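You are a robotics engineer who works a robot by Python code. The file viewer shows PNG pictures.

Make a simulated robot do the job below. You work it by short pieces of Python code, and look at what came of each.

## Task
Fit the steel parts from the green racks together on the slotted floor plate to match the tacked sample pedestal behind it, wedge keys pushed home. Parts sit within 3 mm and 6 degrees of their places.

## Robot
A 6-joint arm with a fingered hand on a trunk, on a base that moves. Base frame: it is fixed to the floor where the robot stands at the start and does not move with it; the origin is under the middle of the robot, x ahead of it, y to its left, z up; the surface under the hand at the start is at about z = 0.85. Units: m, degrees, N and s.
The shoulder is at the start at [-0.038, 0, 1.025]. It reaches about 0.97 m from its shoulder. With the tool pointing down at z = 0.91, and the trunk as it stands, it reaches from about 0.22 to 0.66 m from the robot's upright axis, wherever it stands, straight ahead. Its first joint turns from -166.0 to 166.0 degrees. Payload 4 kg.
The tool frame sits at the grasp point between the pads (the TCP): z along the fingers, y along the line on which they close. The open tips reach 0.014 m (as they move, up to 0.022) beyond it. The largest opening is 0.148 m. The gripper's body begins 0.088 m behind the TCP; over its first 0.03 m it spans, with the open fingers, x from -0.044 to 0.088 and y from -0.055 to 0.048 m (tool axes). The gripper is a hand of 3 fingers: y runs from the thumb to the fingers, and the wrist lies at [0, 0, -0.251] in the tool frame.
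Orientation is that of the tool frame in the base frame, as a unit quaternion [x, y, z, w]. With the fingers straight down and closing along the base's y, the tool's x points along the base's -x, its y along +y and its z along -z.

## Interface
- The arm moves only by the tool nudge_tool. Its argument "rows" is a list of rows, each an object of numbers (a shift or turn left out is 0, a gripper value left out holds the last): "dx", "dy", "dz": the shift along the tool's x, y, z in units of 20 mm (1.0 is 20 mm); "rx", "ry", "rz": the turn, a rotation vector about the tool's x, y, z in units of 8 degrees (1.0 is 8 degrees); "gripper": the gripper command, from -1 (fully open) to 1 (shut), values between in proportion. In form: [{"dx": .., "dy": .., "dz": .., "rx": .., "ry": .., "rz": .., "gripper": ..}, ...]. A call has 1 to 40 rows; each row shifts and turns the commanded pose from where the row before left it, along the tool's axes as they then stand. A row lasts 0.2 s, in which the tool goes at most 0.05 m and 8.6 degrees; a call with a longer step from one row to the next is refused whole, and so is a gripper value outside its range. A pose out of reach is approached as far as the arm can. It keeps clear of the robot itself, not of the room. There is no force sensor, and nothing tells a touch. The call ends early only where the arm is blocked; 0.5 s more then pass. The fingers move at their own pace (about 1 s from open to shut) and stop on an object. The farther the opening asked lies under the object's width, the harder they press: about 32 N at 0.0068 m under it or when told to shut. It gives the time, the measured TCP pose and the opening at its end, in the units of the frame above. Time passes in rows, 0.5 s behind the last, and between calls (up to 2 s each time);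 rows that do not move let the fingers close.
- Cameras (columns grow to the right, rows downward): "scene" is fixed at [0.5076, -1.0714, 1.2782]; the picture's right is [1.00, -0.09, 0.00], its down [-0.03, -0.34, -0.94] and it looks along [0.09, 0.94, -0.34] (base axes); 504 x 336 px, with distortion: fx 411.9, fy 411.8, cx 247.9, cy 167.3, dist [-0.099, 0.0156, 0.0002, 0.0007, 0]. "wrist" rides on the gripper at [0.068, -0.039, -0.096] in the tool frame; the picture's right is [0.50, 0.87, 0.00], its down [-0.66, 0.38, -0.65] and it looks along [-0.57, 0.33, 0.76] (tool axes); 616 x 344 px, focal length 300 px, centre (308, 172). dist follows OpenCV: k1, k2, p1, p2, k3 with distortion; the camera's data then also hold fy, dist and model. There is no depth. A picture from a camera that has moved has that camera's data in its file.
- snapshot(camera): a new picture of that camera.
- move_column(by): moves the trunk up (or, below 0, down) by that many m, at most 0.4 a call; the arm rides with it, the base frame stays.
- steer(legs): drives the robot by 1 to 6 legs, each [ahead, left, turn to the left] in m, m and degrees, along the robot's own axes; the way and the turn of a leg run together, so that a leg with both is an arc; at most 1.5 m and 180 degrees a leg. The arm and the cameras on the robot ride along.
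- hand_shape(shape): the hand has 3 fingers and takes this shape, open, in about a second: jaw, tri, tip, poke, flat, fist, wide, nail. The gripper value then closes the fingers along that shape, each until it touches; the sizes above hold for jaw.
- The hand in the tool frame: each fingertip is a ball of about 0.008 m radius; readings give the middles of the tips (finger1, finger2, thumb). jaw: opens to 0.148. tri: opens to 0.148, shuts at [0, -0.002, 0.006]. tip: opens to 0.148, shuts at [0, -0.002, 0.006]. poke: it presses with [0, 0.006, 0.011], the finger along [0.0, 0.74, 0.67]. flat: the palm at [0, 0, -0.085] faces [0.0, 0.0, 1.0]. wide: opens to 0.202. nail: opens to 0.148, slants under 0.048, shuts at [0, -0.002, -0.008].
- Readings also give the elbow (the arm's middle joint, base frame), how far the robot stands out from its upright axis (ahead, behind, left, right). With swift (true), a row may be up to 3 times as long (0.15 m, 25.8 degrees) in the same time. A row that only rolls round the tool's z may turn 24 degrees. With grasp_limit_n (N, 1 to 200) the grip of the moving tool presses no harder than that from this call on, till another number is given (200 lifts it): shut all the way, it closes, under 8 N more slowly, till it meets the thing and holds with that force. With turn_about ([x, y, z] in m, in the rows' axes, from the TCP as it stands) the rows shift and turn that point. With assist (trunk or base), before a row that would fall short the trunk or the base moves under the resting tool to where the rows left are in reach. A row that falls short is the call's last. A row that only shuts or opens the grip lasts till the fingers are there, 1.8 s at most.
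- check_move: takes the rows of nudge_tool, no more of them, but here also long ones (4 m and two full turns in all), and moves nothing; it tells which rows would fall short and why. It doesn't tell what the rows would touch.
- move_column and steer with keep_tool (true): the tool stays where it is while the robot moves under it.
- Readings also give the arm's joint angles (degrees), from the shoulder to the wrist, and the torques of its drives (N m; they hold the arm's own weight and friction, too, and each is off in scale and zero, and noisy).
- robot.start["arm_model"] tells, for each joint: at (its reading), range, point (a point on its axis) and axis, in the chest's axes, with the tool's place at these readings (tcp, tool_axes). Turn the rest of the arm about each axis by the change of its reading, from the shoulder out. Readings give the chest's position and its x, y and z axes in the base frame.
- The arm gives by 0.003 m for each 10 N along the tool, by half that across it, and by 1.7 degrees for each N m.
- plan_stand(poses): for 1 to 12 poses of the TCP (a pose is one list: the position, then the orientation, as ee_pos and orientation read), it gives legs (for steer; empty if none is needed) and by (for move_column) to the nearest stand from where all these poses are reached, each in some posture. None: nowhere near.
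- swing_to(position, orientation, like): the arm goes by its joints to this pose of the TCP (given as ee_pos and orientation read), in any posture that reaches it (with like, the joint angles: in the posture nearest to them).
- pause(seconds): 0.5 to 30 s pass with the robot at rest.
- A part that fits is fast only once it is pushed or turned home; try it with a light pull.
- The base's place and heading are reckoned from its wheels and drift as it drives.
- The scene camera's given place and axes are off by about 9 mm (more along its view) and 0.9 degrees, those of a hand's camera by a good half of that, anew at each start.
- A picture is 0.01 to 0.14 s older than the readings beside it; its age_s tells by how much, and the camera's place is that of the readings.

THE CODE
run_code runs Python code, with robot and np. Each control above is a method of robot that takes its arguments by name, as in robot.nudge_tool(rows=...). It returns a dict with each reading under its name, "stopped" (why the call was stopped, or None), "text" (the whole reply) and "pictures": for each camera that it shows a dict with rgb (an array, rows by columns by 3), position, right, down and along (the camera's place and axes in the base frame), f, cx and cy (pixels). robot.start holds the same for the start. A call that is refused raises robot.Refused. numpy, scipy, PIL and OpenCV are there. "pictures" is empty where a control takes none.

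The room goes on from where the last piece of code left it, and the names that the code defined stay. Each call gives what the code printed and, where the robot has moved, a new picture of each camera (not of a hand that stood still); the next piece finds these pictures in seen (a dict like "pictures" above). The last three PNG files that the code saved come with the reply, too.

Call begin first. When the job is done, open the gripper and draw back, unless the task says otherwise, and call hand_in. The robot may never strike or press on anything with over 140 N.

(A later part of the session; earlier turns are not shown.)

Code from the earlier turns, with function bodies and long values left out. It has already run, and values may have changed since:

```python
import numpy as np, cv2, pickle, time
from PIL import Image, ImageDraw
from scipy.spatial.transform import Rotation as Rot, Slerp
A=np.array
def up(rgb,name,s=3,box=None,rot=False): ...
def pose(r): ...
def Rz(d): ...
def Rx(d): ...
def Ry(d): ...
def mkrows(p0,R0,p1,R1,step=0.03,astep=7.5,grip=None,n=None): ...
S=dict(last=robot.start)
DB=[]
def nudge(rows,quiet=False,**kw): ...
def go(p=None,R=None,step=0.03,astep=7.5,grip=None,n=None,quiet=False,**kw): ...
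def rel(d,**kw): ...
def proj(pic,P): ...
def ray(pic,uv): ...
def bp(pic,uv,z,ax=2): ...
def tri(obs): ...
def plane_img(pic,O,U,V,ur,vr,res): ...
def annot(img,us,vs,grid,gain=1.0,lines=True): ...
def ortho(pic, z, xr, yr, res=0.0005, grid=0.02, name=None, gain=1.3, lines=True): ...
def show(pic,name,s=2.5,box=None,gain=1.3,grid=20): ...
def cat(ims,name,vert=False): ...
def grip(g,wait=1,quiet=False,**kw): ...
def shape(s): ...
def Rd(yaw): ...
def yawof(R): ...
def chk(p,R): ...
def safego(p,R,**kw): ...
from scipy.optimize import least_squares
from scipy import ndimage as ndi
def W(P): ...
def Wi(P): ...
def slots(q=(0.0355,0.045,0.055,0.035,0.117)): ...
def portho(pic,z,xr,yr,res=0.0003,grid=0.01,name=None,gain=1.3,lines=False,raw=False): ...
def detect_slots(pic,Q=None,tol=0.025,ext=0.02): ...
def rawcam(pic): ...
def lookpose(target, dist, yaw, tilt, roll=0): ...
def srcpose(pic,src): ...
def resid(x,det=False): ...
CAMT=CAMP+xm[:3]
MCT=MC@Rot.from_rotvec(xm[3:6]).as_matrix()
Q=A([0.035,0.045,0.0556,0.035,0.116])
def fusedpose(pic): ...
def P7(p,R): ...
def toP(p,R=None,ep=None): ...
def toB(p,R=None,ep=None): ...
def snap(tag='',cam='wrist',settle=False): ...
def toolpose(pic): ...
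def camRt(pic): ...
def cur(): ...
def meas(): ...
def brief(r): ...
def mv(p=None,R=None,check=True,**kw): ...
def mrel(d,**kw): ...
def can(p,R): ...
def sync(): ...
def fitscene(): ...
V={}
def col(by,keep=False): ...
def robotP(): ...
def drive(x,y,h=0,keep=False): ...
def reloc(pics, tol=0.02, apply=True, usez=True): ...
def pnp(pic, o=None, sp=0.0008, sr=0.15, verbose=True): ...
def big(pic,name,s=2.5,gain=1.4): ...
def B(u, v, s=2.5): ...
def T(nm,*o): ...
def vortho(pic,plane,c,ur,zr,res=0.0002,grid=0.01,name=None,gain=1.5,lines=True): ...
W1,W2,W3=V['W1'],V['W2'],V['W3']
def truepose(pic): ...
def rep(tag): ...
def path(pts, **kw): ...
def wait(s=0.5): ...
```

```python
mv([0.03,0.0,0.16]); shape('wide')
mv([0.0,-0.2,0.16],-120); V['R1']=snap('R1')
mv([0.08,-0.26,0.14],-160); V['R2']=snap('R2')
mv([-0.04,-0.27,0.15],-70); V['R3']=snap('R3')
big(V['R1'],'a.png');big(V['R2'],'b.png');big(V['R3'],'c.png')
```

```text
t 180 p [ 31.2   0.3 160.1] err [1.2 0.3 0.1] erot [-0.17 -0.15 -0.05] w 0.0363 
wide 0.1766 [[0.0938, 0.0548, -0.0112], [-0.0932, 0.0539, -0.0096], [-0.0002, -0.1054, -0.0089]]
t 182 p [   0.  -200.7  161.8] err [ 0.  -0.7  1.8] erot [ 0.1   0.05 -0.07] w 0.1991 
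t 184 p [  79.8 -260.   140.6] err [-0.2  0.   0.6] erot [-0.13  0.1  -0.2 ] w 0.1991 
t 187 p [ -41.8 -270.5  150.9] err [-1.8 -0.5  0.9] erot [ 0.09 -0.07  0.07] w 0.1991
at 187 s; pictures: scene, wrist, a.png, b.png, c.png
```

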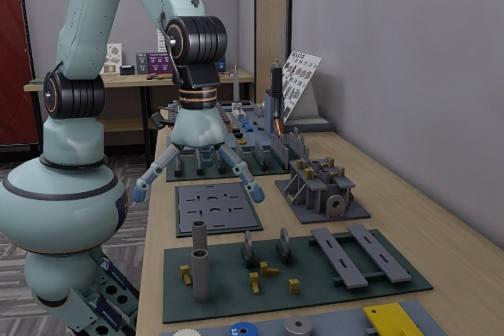

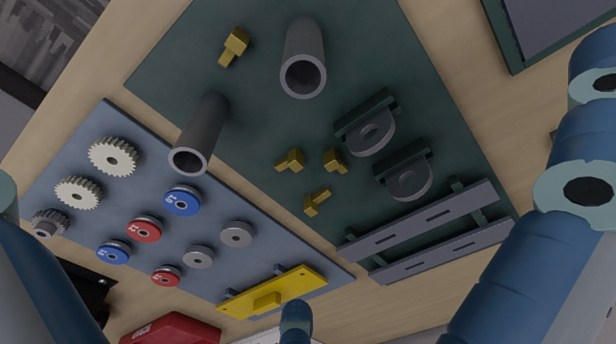

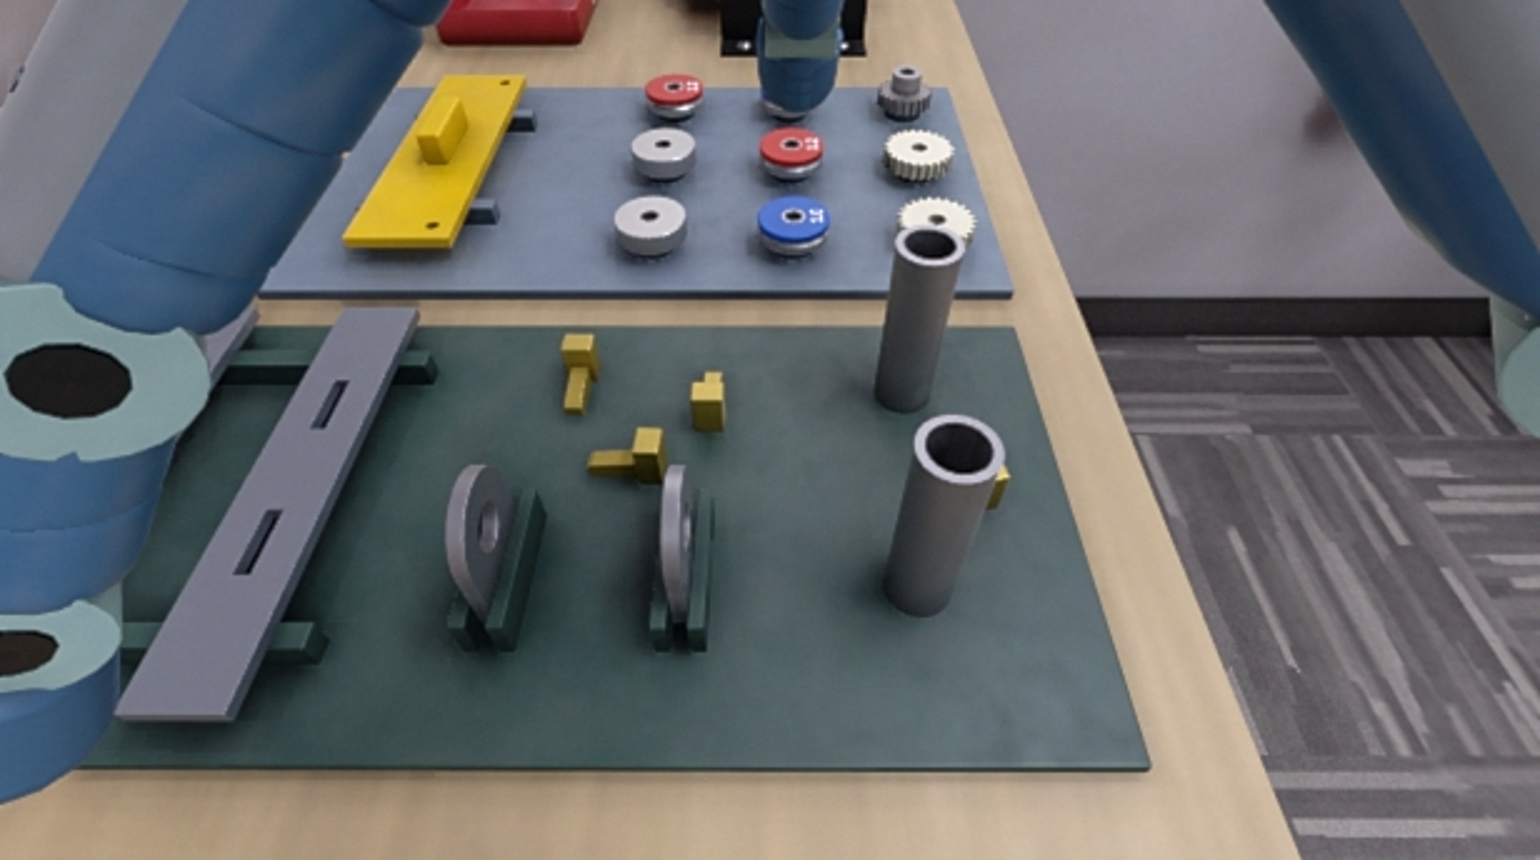

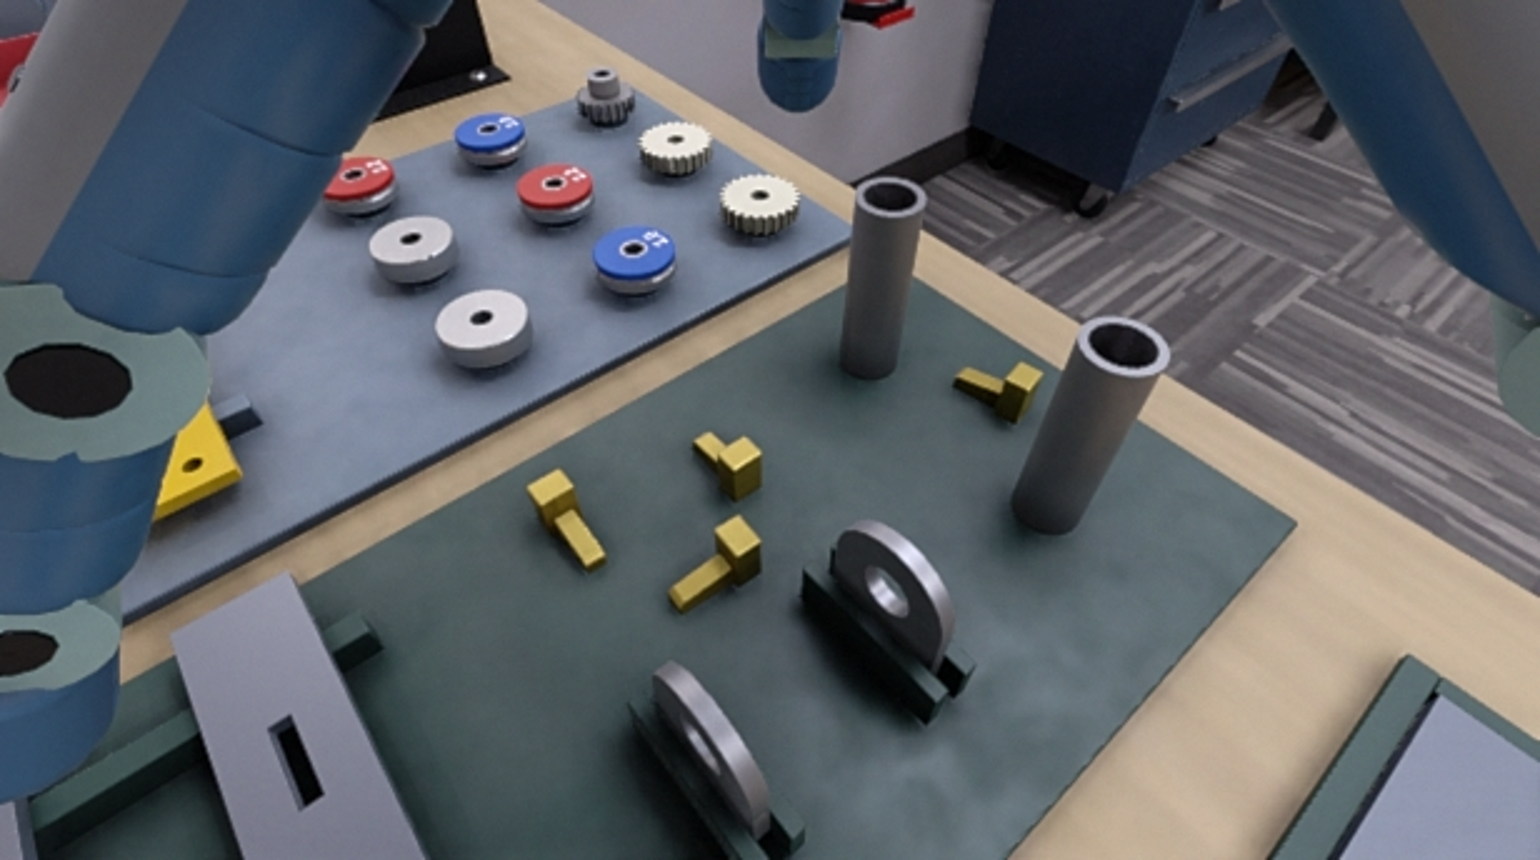

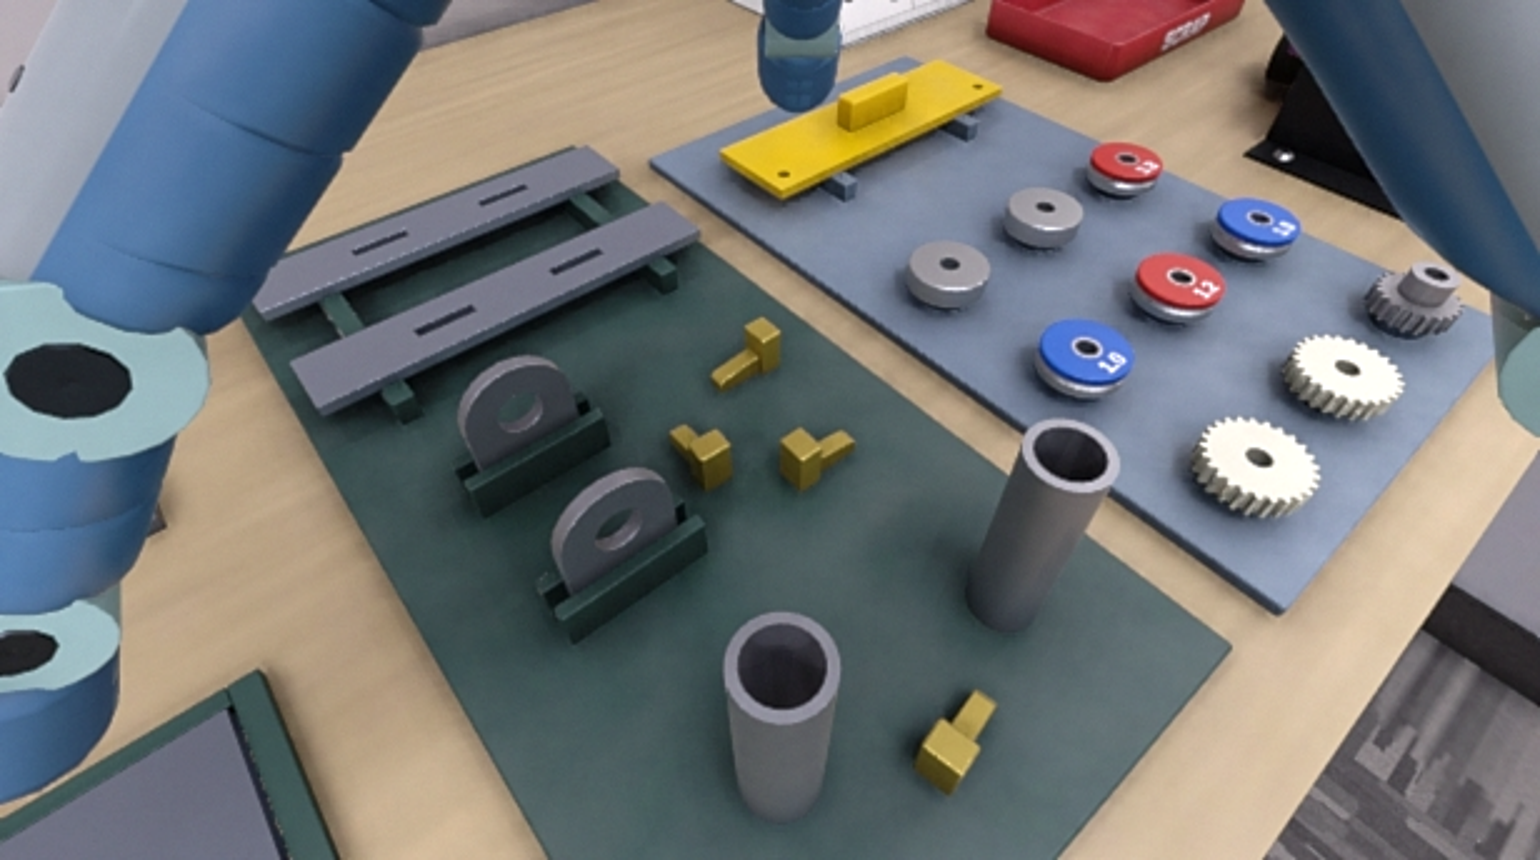

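```python
R1,R2,R3=V['R1'],V['R2'],V['R3']
T('tubeA',(R1,(959,449)),(R2,(1123,346)),(R3,(782,666)))
T('tubeB',(R1,(930,245)),(R2,(890,196)),(R3,(1070,454)))
T('key1 head',(R1,(578,343)),(R2,(551,487)),(R3,(762,329)))
T('key2 head',(R1,(649,438)),(R2,(738,534)),(R3,(711,445)))
T('key3 head',(R1,(707,392)),(R2,(740,453)),(R3,(801,442)))
T('key4 head',(R2,(1024,377)),(R3,(949,745)))
T('rack corner',(R1,(1149,766)),(R2,(1296,522)))
T('rack corner2',(R1,(1014,327)),(R3,(1231,647)))
T('strap1 corner',(R1,(417,310)),(R2,(292,574)),(R3,(699,229)))
T('strap1 corner',(R1,(343,309)),(R2,(172,634)),(R3,(661,203)))
T('strap1 corner',(R1,(232,715)),(R3,(322,407)))
T('lug1 top',(R1,(675,478)),(R2,(885,530)),(R3,(608,478)))
T('lug1 rail',(R1,(706,620)),(R2,(972,668)),(R3,(553,610)))
ims=[portho(p,0.018,(-0.12,0.14),(-0.39,-0.22),0.00025,0.01,gain=1.5) for p in (R2,R3)]
cat(ims,'a.png')
vortho(R3,'x',0.052,(-0.32,-0.22),(-0.01,0.07),0.0001,0.005,'b.png',lines=False)
```

```text
tubeA [ -50.7 -257.2   82.5] [[0.2, -0.9], [-0.1, 0.7], [-0.3, 0.5]]
tubeB [ -56.  -360.5   83.1] [[0.4, -0.8], [-0.1, 0.5], [-0.4, 0.3]]
key1 head [  96.8 -372.6   20. ] [[0.3, -0.7], [-0.2, 0.5], [-0.3, 0.3]]
key2 head [  57.3 -313.7   19.7] [[0.2, -1.4], [-0.1, 1.0], [-0.4, 0.8]]
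key3 head [  34.6 -341.    20.1] [[0.3, -0.6], [0.1, 0.7], [-0.1, 0.0]]
key4 head [ -80.7 -297.4   18.6] [[0.1, 0.1], [0.1, -0.2]]
rack corner [-119.5 -191.1   -3.6] [[0.3, -0.8], [0.2, 0.7]]
rack corner2 [-119.8 -405.7    1. ] [[-0.3, -0.4], [-0.0, 0.7]]
strap1 corner [ 180.5 -398.2   18.3] [[0.3, -0.7], [0.1, 1.0], [-0.0, 0.1]]
strap1 corner [ 216.5 -399.    17.9] [[-0.5, -0.9], [-0.5, -0.5], [-0.3, 1.2]]
strap1 corner [ 179.6 -201.3   17.5] [[0.1, 0.2], [0.0, -0.2]]
lug1 top [  39.5 -264.3   58.9] [[1.3, -0.7], [-2.7, -1.3], [-2.6, 1.7]]
lug1 rail [  31.7 -230.3   20.7] [[3.5, -2.4], [-1.5, 2.8], [-2.1, -0.1]]
at 187 s; pictures: a.png, b.png
```

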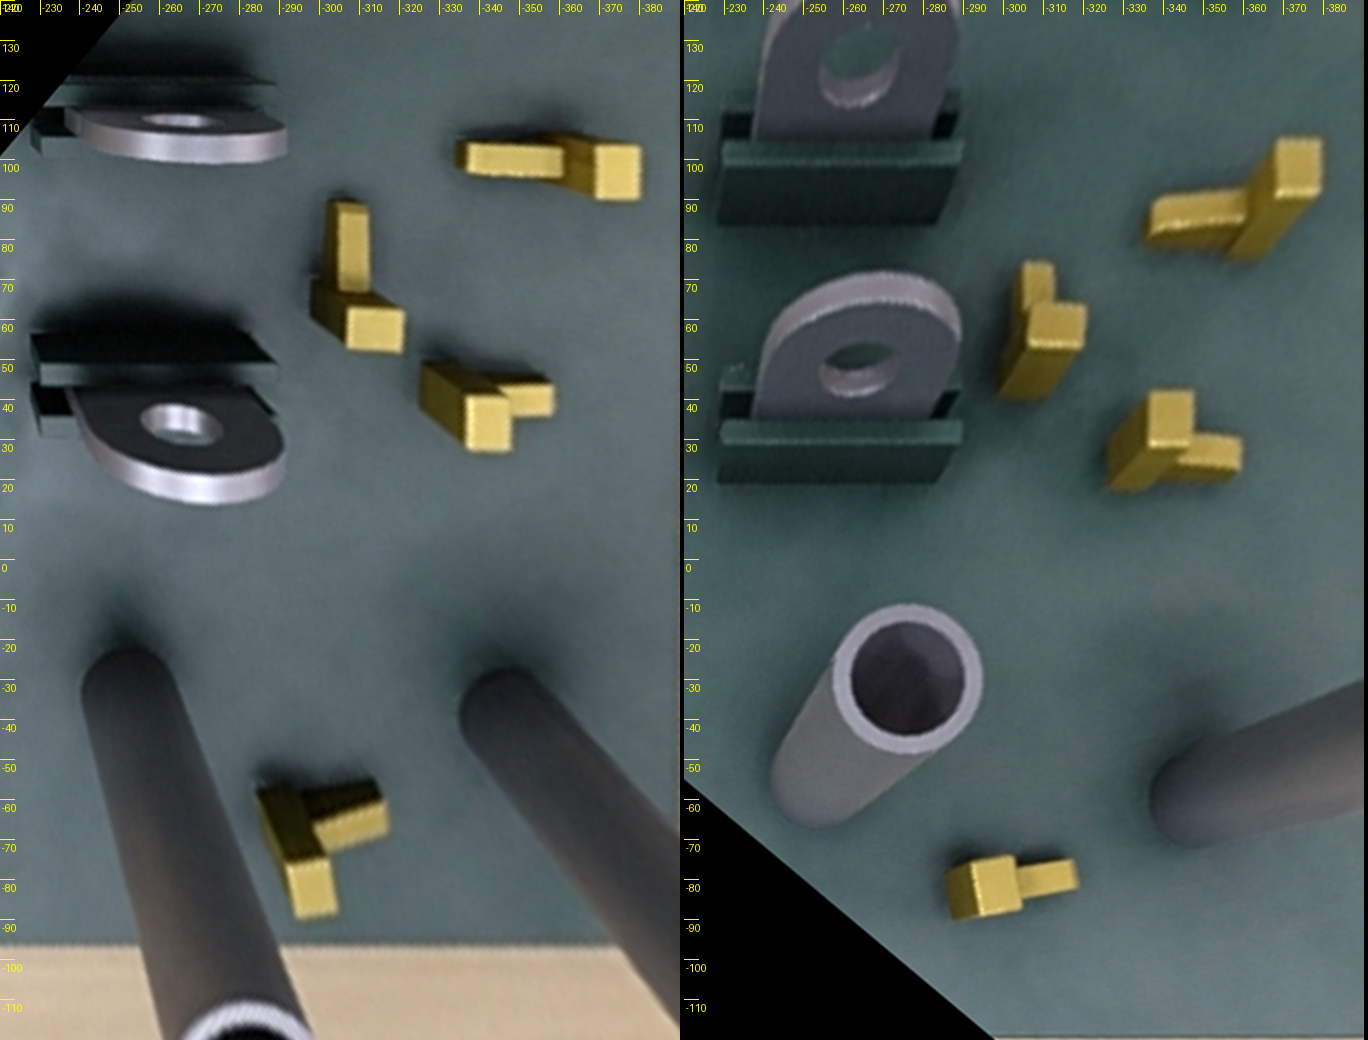

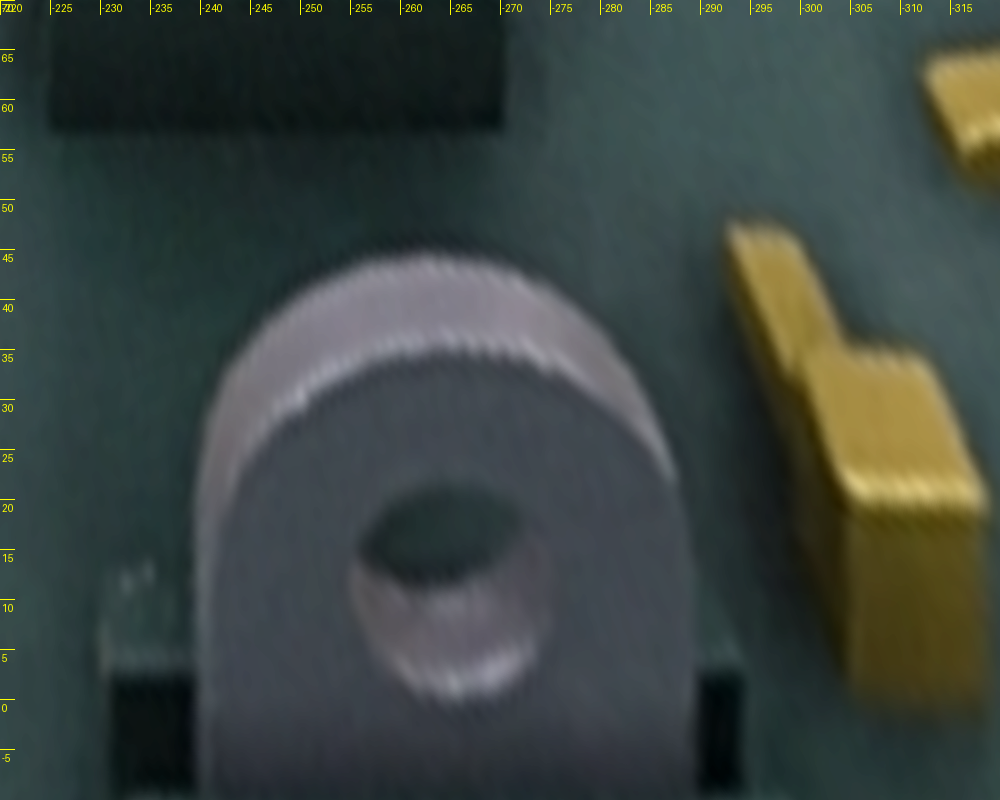

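```python
lib3=r'''
class Ext:
    # polygons in (a,b) [mm], extruded along c from c0 to c1; M maps (a,b,c) to the part's frame
    def __init__(s,polys,c0,c1,M):
        s.polys=[A(p,float)*1e-3 for p in polys]; s.c0=c0*1e-3; s.c1=c1*1e-3; s.M=A(M,float)
        s.lo=s.polys[0].min(0)-0.002; hi=s.polys[0].max(0)+0.002; s.res=1e-4
        sh=((hi-s.lo)/s.res).astype(int)+1; m=np.zeros((sh[1],sh[0]),np.uint8)
        for i,p in enumerate(s.polys): cv2.fillPoly(m,[np.round((p-s.lo)/s.res).astype(np.int32)],1 if i==0 else 0)
        s.mask=cv2.erode(m,np.ones((5,5),np.uint8))
        E=[]
        for i,p in enumerate(s.polys):
            area=np.sum(p[:,0]*np.roll(p[:,1],-1)-p[:,1]*np.roll(p[:,0],-1)); sg=np.sign(area)*(1 if i==0 else -1)
            q=np.roll(p,-1,0); d=q-p; L=np.linalg.norm(d,axis=1); n=sg*np.c_[d[:,1],-d[:,0]]/L[:,None]
            for k in range(len(p)):
                n3=np.r_[n[k],0]
                for c,nc in((s.c0,-1),(s.c1,1)): E.append((np.r_[p[k],c],np.r_[q[k],c],n3,A([0,0,nc]),True))
                E.append((np.r_[p[k],s.c0],np.r_[p[k],s.c1],n3,np.r_[n[k-1],0],n[k]@n[k-1]<0.8))
        s.E=[(s.M@a,s.M@b,s.M@n1,s.M@n2,sh_) for a,b,n1,n2,sh_ in E]
    def hits(s,cam,P):
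        c=cam@s.M; P=P@s.M; d=P-c; dz=np.where(np.abs(d[:,2])<1e-9,1e-9,d[:,2])
        t0=(s.c0+2e-4-c[2])/dz; t1=(s.c1-2e-4-c[2])/dz; a=np.clip(np.minimum(t0,t1),0,1); b=np.clip(np.maximum(t0,t1),0,1)
        ts=a[:,None]+(b-a)[:,None]*np.linspace(0,1,40)[None]
        X=c[:2]+ts[...,None]*d[:,None,:2]; ij=np.round((X-s.lo)/s.res).astype(int)
        ok=(ij[...,0]>=0)&(ij[...,1]>=0)&(ij[...,0]<s.mask.shape[1])&(ij[...,1]<s.mask.shape[0])
        ij=np.where(ok[...,None],ij,0)
        return ((s.mask[ij[...,1],ij[...,0]]>0)&ok).any(1)&(b>a)
class Part:
    def __init__(s,exts,sp=0.0015):
        s.exts=exts; P=[];D=[];N1=[];N2=[];SH=[]
        for e in exts:
            for a,b,n1,n2,sh in e.E:
                L=np.linalg.norm(b-a); n=max(1,int(round(L/sp)))
                for t in (np.arange(n)+0.5)/n: P.append(a+t*(b-a));D.append((b-a)/L);N1.append(n1);N2.append(n2);SH.append(sh)
        s.P,s.D,s.N1,s.N2,s.SH=map(A,(P,D,N1,N2,SH))
    def hits(s,cam,P):
        h=np.zeros(len(P),bool)
        for e in s.exts: h|=e.hits(cam,P)
        return h
MXZ=[[1,0,0],[0,0,1],[0,1,0]]   # profile in x,z ; thickness along y
def circ(cx,cy,r,n=40,a0=0,a1=360,end=False): 
    a=np.radians(np.linspace(a0,a1,n,endpoint=end)); return np.c_[cx+r*np.cos(a),cy+r*np.sin(a)].tolist()
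def rect(x0,x1,y0,y1): return [[x0,y0],[x1,y0],[x1,y1],[x0,y1]]
def fingermask(pic):
    im=cv2.GaussianBlur(pic['rgb'],(3,3),0).astype(float)+1; r,g,b=im[...,0],im[...,1],im[...,2]
    m=((b/r>1.55)&(b/g>1.2)&(b>25))
    m=ndi.binary_opening(m,iterations=1); m=ndi.binary_closing(m,iterations=2)
    if pic['cam']=='wrist':
        m|=handmask(pic)
    return ndi.binary_dilation(m,iterations=2)
def finger_chain(tip,shape='jaw'):
    # tip, distal joint, middle joint, base (tool frame)
    tip=A(tip,float); r=np.hypot(tip[0],tip[1]); e=A([tip[0],tip[1],0])/r; z=A([0,0,1.])
    rr=np.interp(r,[0.008,0.0165,0.026,0.045,0.082,0.106],[0.031,0.039,0.045,0.056,0.083,0.098]); zz=np.interp(r,[0.008,0.026,0.045,0.082,0.106],[-0.010,-0.013,-0.017,-0.020,-0.033])
    r2=np.interp(r,[0.008,0.0165,0.026,0.045,0.082,0.106],[0.047,0.053,0.060,0.062,0.068,0.076]); z2=np.interp(r,[0.008,0.082,0.106],[-0.043,-0.048,-0.055])
    return [tip,e*rr+z*zz,e*r2+z*z2,e*0.038+z*-0.095]
def handmask(pic):
    m=np.zeros(pic['rgb'].shape[:2],np.uint8)
    for tip in pic['state']['fingertips']:
        ch=finger_chain(tip)
        for a,b,ra,rb in zip(ch[:-1],ch[1:],(0.0085,0.009,0.011),(0.009,0.011,0.011)):
            for t in np.linspace(0,1,12):
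                q=(a+t*(b-a)-CAMT)@MCT
                if q[2]>0.015: cv2.circle(m,(int(300*q[0]/q[2]+307.4),int(300*q[1]/q[2]+171.4)),int(300*(ra+t*(rb-ra))/q[2]),1,-1)
    return m>0
def visible(pic,part,T,occ=(),usemask=True):
    Rc,t=camRt(pic); p,R=T; cam=R.T@(t-p)
    v=cam-part.P; f1=(v*part.N1).sum(1)>0; f2=(v*part.N2).sum(1)>0
    sil=f1^f2; ok=sil|(f1&f2&part.SH); idx=np.nonzero(ok)[0]
    Pw=part.P[idx]@R.T+p; uv=proj(pic,Pw); H,Wd=pic['rgb'].shape[:2]
    k=(uv[:,0]>4)&(uv[:,1]>4)&(uv[:,0]<Wd-5)&(uv[:,1]<H-5); idx,Pw,uv=idx[k],Pw[k],uv[k]
    k=~part.hits(cam,part.P[idx])
    for op,(po,Ro) in occ: k&=~op.hits(Ro.T@(t-po),(Pw-po)@Ro)
    if usemask:
        if 'fm' not in pic: pic['fm']=fingermask(pic)
        k&=~pic['fm'][np.round(uv[:,1]).astype(int),np.round(uv[:,0]).astype(int)]
    return idx[k],sil[idx[k]]
def edgeobs(pic,part,T,occ=(),rng=3.0,usemask=True,sel=None,minmag=2.5):
    idx,sil=visible(pic,part,T,occ,usemask)
    if sel is not None:
        k=sel(part.P[idx]); idx,sil=idx[k],sil[k]
    if len(idx)==0: return idx,np.zeros((0,2)),np.zeros((0,2)),np.zeros(0)
    p,R=T; Pw=part.P[idx]@R.T+p; uv=proj(pic,Pw); tg=proj(pic,Pw+part.D[idx]@R.T*1e-4)-uv; tg/=np.linalg.norm(tg,axis=1,keepdims=True)+1e-12
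    n=np.c_[-tg[:,1],tg[:,0]]; ss=np.arange(-rng-1,rng+1.01,0.25)
    img=pic['rgb'].astype(np.float32); prof=0
    for a in(-1,0,1):
        X=(uv[:,None]+ss[None,:,None]*n[:,None]+a*tg[:,None]).astype(np.float32)
        prof=prof+cv2.remap(img,X[...,0],X[...,1],cv2.INTER_CUBIC)/3
    g=np.linalg.norm(prof[:,4:]-prof[:,:-4],axis=2)/3**.5; s2=ss[2:-2]
    pk=np.zeros_like(g,bool); pk[:,1:-1]=(g[:,1:-1]>=g[:,:-2])&(g[:,1:-1]>=g[:,2:])
    sc=np.where(pk,np.sqrt(g)*np.exp(-0.5*(s2/(0.6*rng))**2),0); j=np.clip(sc.argmax(1),1,len(s2)-2); ar=np.arange(len(j))
    a,b,c=g[ar,j-1],g[ar,j],g[ar,j+1]; off=s2[j]+0.25*np.clip(0.5*(a-c)/(a-2*b+c-1e-9),-1,1)
    w=np.clip(b/12,0,1)*np.where(sil,1,0.35)*(sc[ar,j]>0)*(b>minmag)
    k=w>0
    return idx[k],(uv+off[:,None]*n)[k],n[k],w[k]
def Tof(p,yaw=0,R=None): return (A(p,float),(Rz(yaw) if R is None else R).as_matrix())
def Tmul(a,b): return (a[0]+a[1]@b[0],a[1]@b[1])
def Tinv(a): return (-a[1].T@a[0],a[1].T)
def Tstr(T): return 'p %s ypr(z,y,x) %s'%(np.round(T[0]*1e3,2),np.round(Rot.from_matrix(T[1]).as_euler('ZYX',degrees=True),2))
def fit(pics,part,T0,occ=(),sp=0.003,sr=3.0,rngs=(6,4,2.5,2,1.5),inhand=False,piv=(0,0,0),usemask=True,sel=None,verbose=True,Tprior=None):
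    # T is in the plate frame, or in the tool frame if inhand; sigmas are along the part's axes, turning about piv
    sp=np.ones(3)*sp; sr=np.radians(np.ones(3)*sr); x=np.zeros(6); piv=A(piv,float)
    def TT(x):
        R=Rot.from_rotvec(x[3:]).as_matrix(); return Tmul(T0,(x[:3]+piv-R@piv,R))
    def TW(pic,T): return Tmul(toolpose(pic),T) if inhand else T
    for rng in rngs:
        ob=[edgeobs(p,part,TW(p,TT(x)),occ,rng,usemask,sel) for p in pics]
        def f(x):
            T=TT(x); r=[]
            for p,(idx,uv,n,w) in zip(pics,ob):
                if len(idx)==0: continue
                pw,Rw=TW(p,T); e=((proj(p,part.P[idx]@Rw.T+pw)-uv)*n).sum(1)
                c=max(0.4,rng/4); r.append(np.sign(e)*c*np.sqrt(np.log1p((e/c)**2))*w/0.8)
            return np.concatenate(r+[x[:3]/sp,x[3:]/sr])
        s=least_squares(f,x,x_scale=np.r_[[1e-3]*3,[1e-2]*3]); x=s.x
    T=TT(x); sd=np.sqrt(np.diag(np.linalg.inv(s.jac.T@s.jac)))
    if verbose: print('fit',Tstr(T),'n',[len(o[0]) for o in ob],'rms %.2f'%(s.fun[:-6].std()*0.8),'sd',np.round(sd[:3]*1e3,2),np.round(np.degrees(sd[3:]),2))
    return T
def overlay(pic,items,name=None,s=4,box=None,gain=1.5,occ=(),rot=True,usemask=True,pad=25):
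    pts=[]
    for k,(part,T) in enumerate(items):
        idx,sil=visible(pic,part,T,list(occ)+[it for j,it in enumerate(items) if j!=k],usemask); pts.append(proj(pic,part.P[idx]@T[1].T+T[0]))
    H,Wd=pic['rgb'].shape[:2]
    if box is None:
        q=pts[0] if len(pts[0]) else A([[0,0],[Wd,H]]); box=(max(0,int(q[:,0].min()-pad)),max(0,int(q[:,1].min()-pad)),min(Wd,int(q[:,0].max()+pad)),min(H,int(q[:,1].max()+pad)))
    if s is None: s=min(8,750/(box[2]-box[0]),750/(box[3]-box[1]))
    U,Vv=np.meshgrid(np.arange(box[0],box[2],1/s),np.arange(box[1],box[3],1/s))
    img=cv2.remap(pic['rgb'],U.astype(np.float32),Vv.astype(np.float32),cv2.INTER_CUBIC); img=np.clip(img*gain,0,255).astype(np.uint8)
    cols=[(255,0,0),(0,255,0),(255,255,0),(0,255,255),(255,0,255)]
    for k,q in enumerate(pts):
        for u,v in (q-box[:2])*s: cv2.circle(img,(int(round(u*4)),int(round(v*4))),4,cols[k%5],-1,shift=2)
    im=Image.fromarray(img)
    if rot and pic['cam']=='wrist': im=im.rotate(180)
    if name: im.save(name)
    return im
'''
open('lib3.py','w').write(lib3); exec(lib3)
def webpoly():
    p=[[-100,0],[-60,0],[-60,-5.5],[-30,-5.5],[-30,0],[30,0],[30,-5.5],[60,-5.5],[60,0],[100,0],[100,60]]
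    def notch(c): return [[c+3.5,60],[c+3.5,29.7],[c-3.5,29.7],[c-3.5,60]]
    def tab(c): return [[c+14,60],[c+14,88],[c+12,90],[c-12,90],[c-14,88],[c-14,60]]
    p+=notch(70)+tab(35)+notch(0)+tab(-35)+notch(-70)+[[-100,60]]
    return [p,rect(30.4,39.6,65,78),rect(-39.6,-30.4,65,78)]
M={}
M['web']=Part([Ext(webpoly(),-3,3,MXZ)])
M['rib']=Part([Ext([[[-55,0],[-38.5,0],[-38.5,30.3],[-31.5,30.3],[-31.5,0],[31.5,0],[31.5,30.3],[38.5,30.3],[38.5,0],[55,0],[55,60],[-55,60]]],-3,3,MXZ)])
M['tube']=Part([Ext([circ(0,0,13.4,48),circ(0,0,10.4,48)],0,85,np.eye(3))])
sl=[rect((s[0]-s[2]/2)*1e3,(s[0]+s[2]/2)*1e3,(s[1]-s[3]/2)*1e3,(s[1]+s[3]/2)*1e3) for s in slots(Q)]
M['plate']=Part([Ext([rect(-85,85,-130,130)]+sl+[circ(0,35,14),circ(0,-35,14)],-6,0,np.eye(3))])
I0=Tof([0,0,0])
POS={}
POS['web1']=fit([W1,W2,W3],M['web'],Tof([0.24,0.298,0.0065],90),sel=lambda P:P[:,2]>0.015,rngs=(3,2,1.5))
POS['tubeA']=fit([R1,R2,R3],M['tube'],Tof([-0.0507,-0.2572,-0.0025]),sr=0.01,rngs=(3,2,1.5))
POS['tubeB']=fit([R1,R2,R3],M['tube'],Tof([-0.056,-0.3605,-0.0025]),sr=0.01,rngs=(3,2,1.5))
overlay(W1,[(M['web'],POS['web1'])],'a.png',s=4)
cat([overlay(p,[(M['tube'],POS['tubeA'])],s=5) for p in (R1,R2,R3)],'b.png')
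overlay(DB[-5],[(M['plate'],I0)],'c.png',s=3)
```

```text
fit p [239.99 299.24   6.4 ] ypr(z,y,x) [90.04 -0.42 -0.15] n [778, 762, 652] rms 0.26 sd [0.08 0.13 0.09] [0.11 0.07 0.04]
fit p [ -50.49 -257.2    -2.27] ypr(z,y,x) [ 0. -0. -0.] n [234, 234, 236] rms 0.25 sd [0.05 0.05 0.13] [0.01 0.01 0.01]
fit p [ -55.95 -360.56   -2.2 ] ypr(z,y,x) [ 0.  0. -0.] n [235, 234, 212] rms 0.25 sd [0.06 0.1  0.13] [0.01 0.01 0.01]
at 187 s; pictures: a.png, b.png, c.png
```

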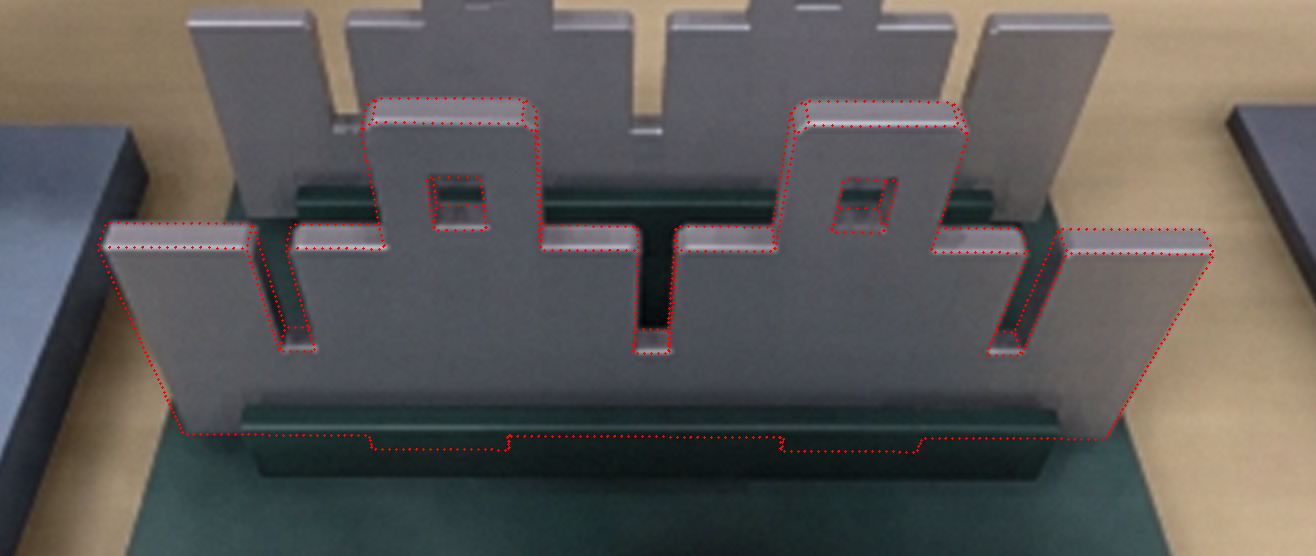

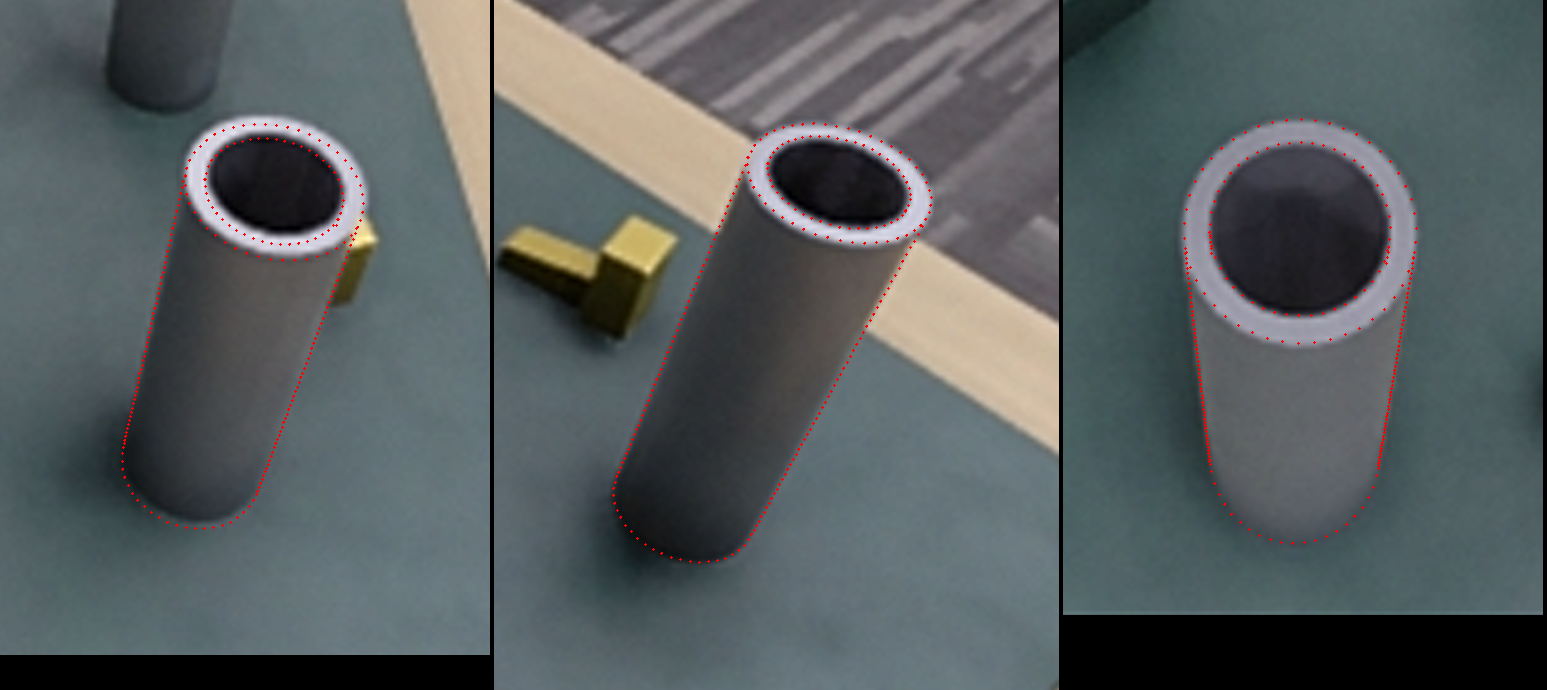

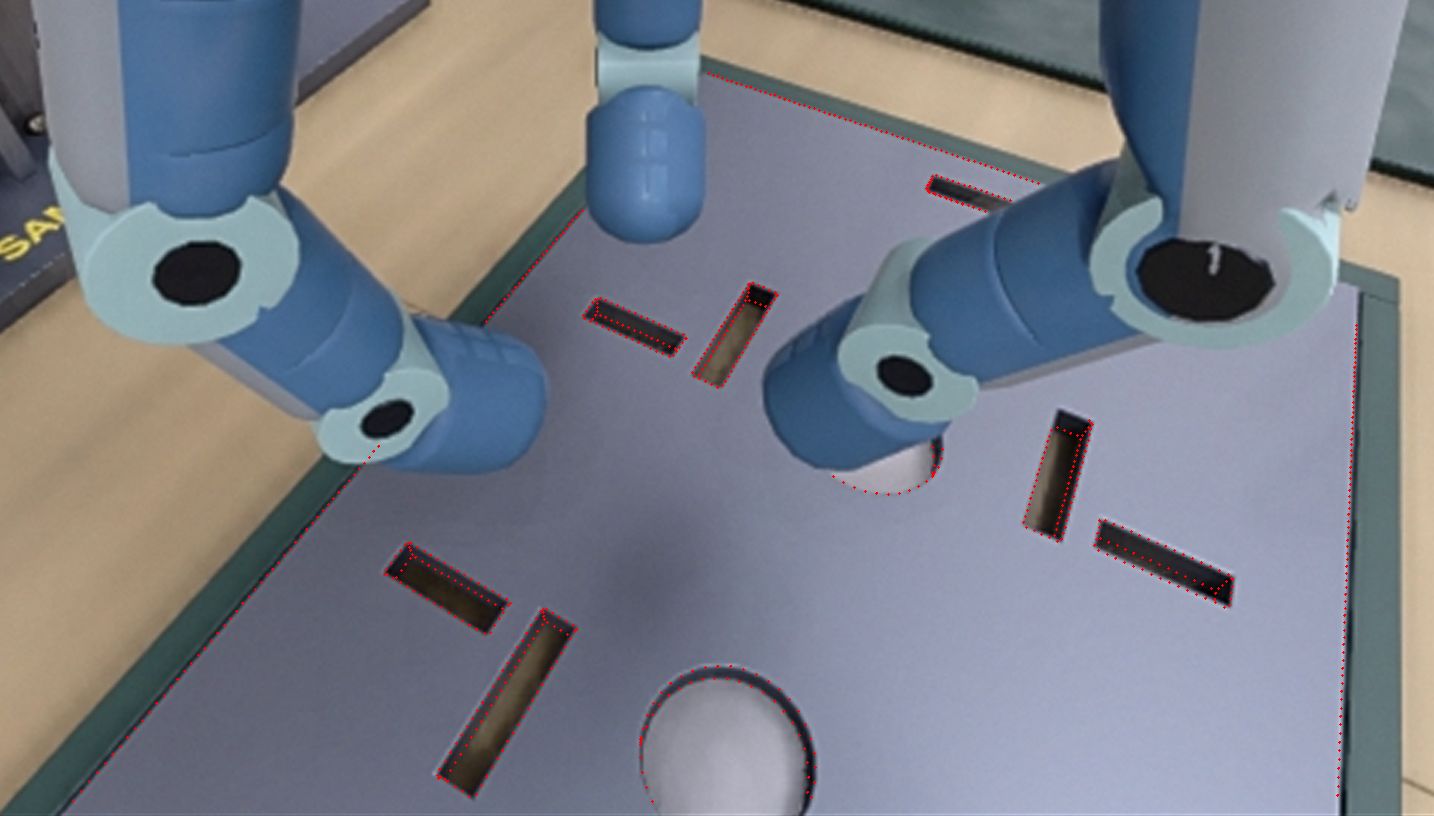

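```python
def settle(amp=0.002,N=12,zf=0.5):
    cp,cR=cur()
    return path([(cp+amp*(1-i/N)*A([np.cos(i*np.pi/2),np.sin(i*np.pi/2),zf*np.cos(i*np.pi/2+0.8)]),cR) for i in range(N+1)])
PLACED={}
def placed(): return [(M[k.rstrip('0123456789ABCD')],T) for k,T in PLACED.items()]
def loc(pic,extra=(),verbose=True,sp=0.0012,rngs=(4,2.5,1.5)):
    pic.pop('fix',None); tp=toolpose(pic)
    T=fit([pic],M['plate'],I0,occ=placed()+list(extra),sp=sp,sr=0.15,rngs=rngs,piv=tp[0],sel=lambda P:P[:,2]>-0.0002,verbose=False)
    pic['fix']=Tmul(Tinv(T),tp)
    if verbose: print('loc: true-cmd',np.round((pic['fix'][0]-toP(pic['cp'],ep=pic['ep']))*1e3,2),np.degrees(Rot.from_matrix(T[1].T).as_rotvec()).round(2))
    return pic['fix']
def gopen(w): return float(np.clip(1-2*w/0.148,-1,1))
mv([-0.05,-0.257,0.16],-120); shape('jaw'); grip(gopen(0.05))
mv([-0.0505,-0.2572,0.11],-120); settle(); a=snap()
T_=fit([a],M['tube'],POS['tubeA'],sp=[0.002,0.002,0.0007],sr=0.01,rngs=(4,2,1.5))
overlay(a,[(M['tube'],T_)],'a.png',s=4,pad=70)
```

```text
t 189 p [ -51.2 -255.9  160.6] err [-1.2  1.1  0.6] erot [-0.05 -0.15 -0.07] w 0.1991 
jaw 0.1479 [[0.0719, 0.0399, 0.0063], [-0.0727, 0.0422, 0.0054], [0.0002, -0.0821, 0.0067]]
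g 0.32432432432432423 w 0.0484 tips [[0.0281, 0.0166, 0.0063], [-0.0284, 0.0158, 0.0063], [-0.0006, -0.0329, 0.0065]] None
t 193 p [ -50.8 -257.5  108.8] err [-0.3 -0.3 -1.2] erot [-0.05 -0.15  0.09] w 0.0491 
fit p [ -50.13 -257.03   -1.56] ypr(z,y,x) [ 0. -0. -0.] n [220] rms 0.14 sd [0.06 0.25 0.37] [0.01 0.01 0.01]
at 196 s; pictures: scene, wrist, a.png
```

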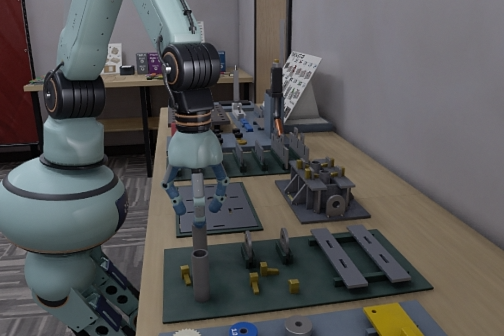

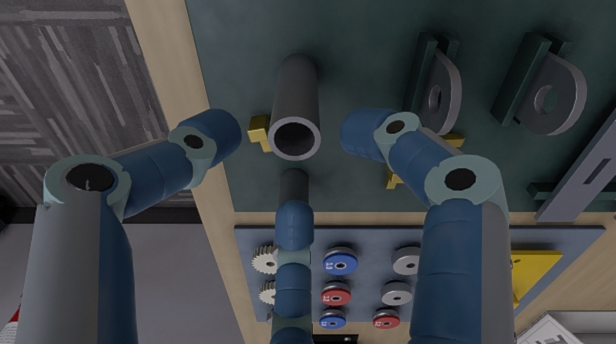

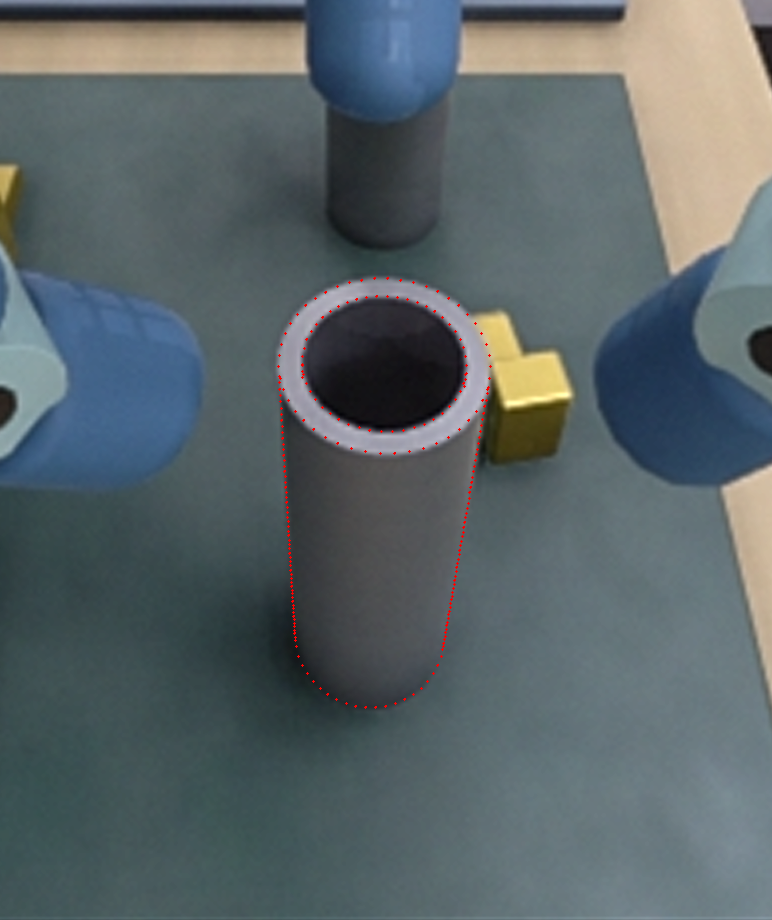

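```python
mv([-0.0503,-0.2571,0.076],step=0.012); settle(0.0015,8)
grip(gopen(0.033)); grip(1,wait=2)
def inhand0(T): 
    p,R=cur(); return Tmul(Tinv((p,R.as_matrix())),T)
H=inhand0(POS['tubeA']); print(Tstr(H))
print(S['last']['joint torques'])
mrel([0,0,0.03],step=0.008); a=snap()
H=fit([a],M['tube'],H,inhand=True,sp=[0.001,0.001,0.001],sr=[2,2,0.01],piv=(0,0,0.072),rngs=(4,2,1.5))
print(S['last']['fingertips'],S['last']['joint torques'])
overlay(a,[(M['tube'],Tmul(toolpose(a),H))],'a.png',s=5,pad=50)
```

```text
t 197 p [ -51.4 -257.6   76.3] err [-1.1 -0.5  0.3] erot [ 0.   -0.26  0.09] w 0.0491 
g 0.554054054054054 w 0.033 tips [[0.0226, 0.0133, 0.0052], [-0.0215, 0.0131, 0.0065], [0.0002, -0.0255, 0.0055]] None
g 1 w 0.0206 tips [[0.0158, 0.0088, 0.0052], [-0.0158, 0.0087, 0.0063], [-0.0001, -0.0154, 0.0049]] None
p [-0.18 -0.11 78.27] ypr(z,y,x) [ 60.   0. 180.]
[1.23, -17.52, -1.34, -5.15, 0.16, 0.06, 0.09]
t 203 p [ -51.1 -256.5  105.5] err [-0.8  0.6 -0.5] erot [-0.1  -0.31  0.09] w 0.021 
fit p [-0.27  0.3  78.01] ypr(z,y,x) [ 60.    -0.6  179.98] n [122] rms 0.26 sd [0.12 0.4  0.52] [0.31 0.15 0.01]
[[0.015, 0.0084, 0.0057], [-0.0158, 0.0081, 0.0062], [0.0005, -0.0154, 0.0047]] [0.28, -16.45, -1.66, -5.35, 0.18, 0.12, 0.11]
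at 203 s; pictures: scene, wrist, a.png
```

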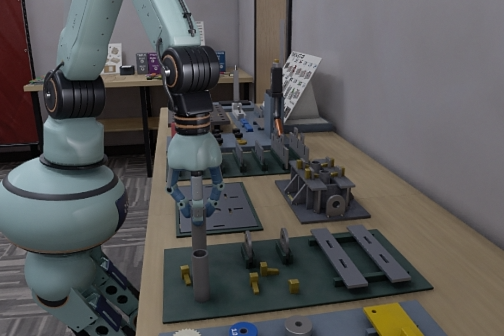

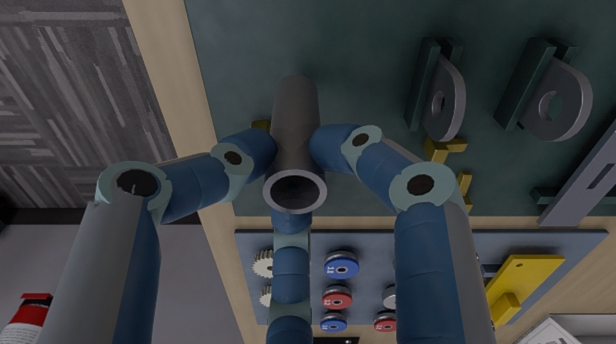

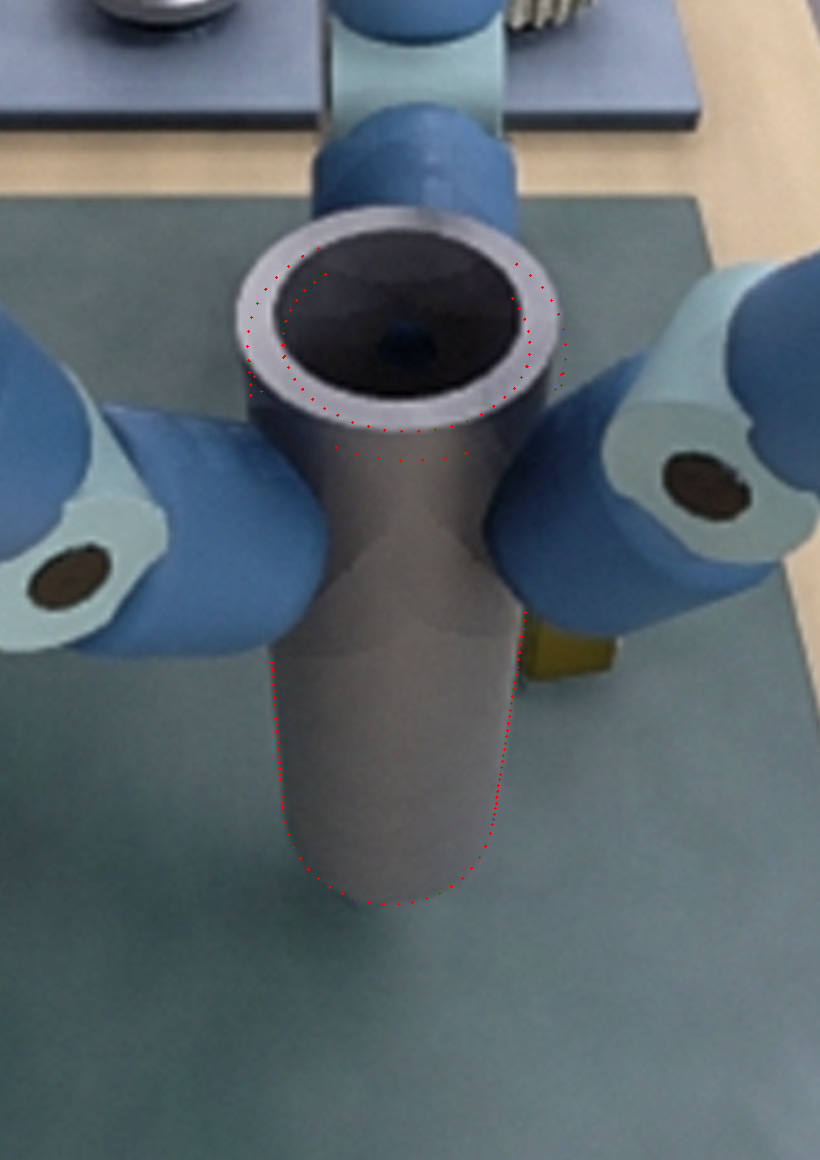

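```python
def score(pics,part,T,inhand=False,occ=(),sel=None):
    sc=0
    for p in pics:
        Tw=Tmul(toolpose(p),T) if inhand else T
        idx,uv,n,w=edgeobs(p,part,Tw,occ,1.5,True,sel)
        if len(idx): 
            e=((proj(p,part.P[idx]@Tw[1].T+Tw[0])-uv)*n).sum(1); sc+=(w*np.exp(-0.5*(e/0.5)**2)).sum()
    return sc
def mfit(pics,part,T0,n=8,dp=0.002,dr=1.5,seed=0,**kw):
    rs=np.random.RandomState(seed); best=None; piv=A(kw.get('piv',(0,0,0)),float)
    for k in range(n):
        d=rs.randn(3)*dp*(k>0); R=Rot.from_rotvec(np.radians(rs.randn(3)*dr*(k>0))).as_matrix()
        Ts=Tmul(T0,(d+piv-R@piv,R)); T=fit(pics,part,Ts,verbose=False,**kw)
        s=score(pics,part,T,kw.get('inhand',False),kw.get('occ',()),kw.get('sel'))
        if best is None or s>best[0]: best=(s,T)
    kw['rngs']=(2,1.5); print('score %.0f'%best[0],end=' ')
    return fit(pics,part,best[1],**kw)
H=mfit([a],M['tube'],H,dr=A([1,1,0]),inhand=True,sp=0.003,sr=[2,2,0.01],piv=(0,0,0.072),rngs=(6,4,2,1.5))
overlay(a,[(M['tube'],Tmul(toolpose(a),H))],'a.png',s=5,pad=50)
```

```text
score 69 fit p [-0.23  0.09 78.27] ypr(z,y,x) [  60.01   -0.98 -179.83] n [124] rms 0.23 sd [0.11 0.49 0.68] [0.42 0.15 0.01]
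at 203 s; pictures: a.png
```

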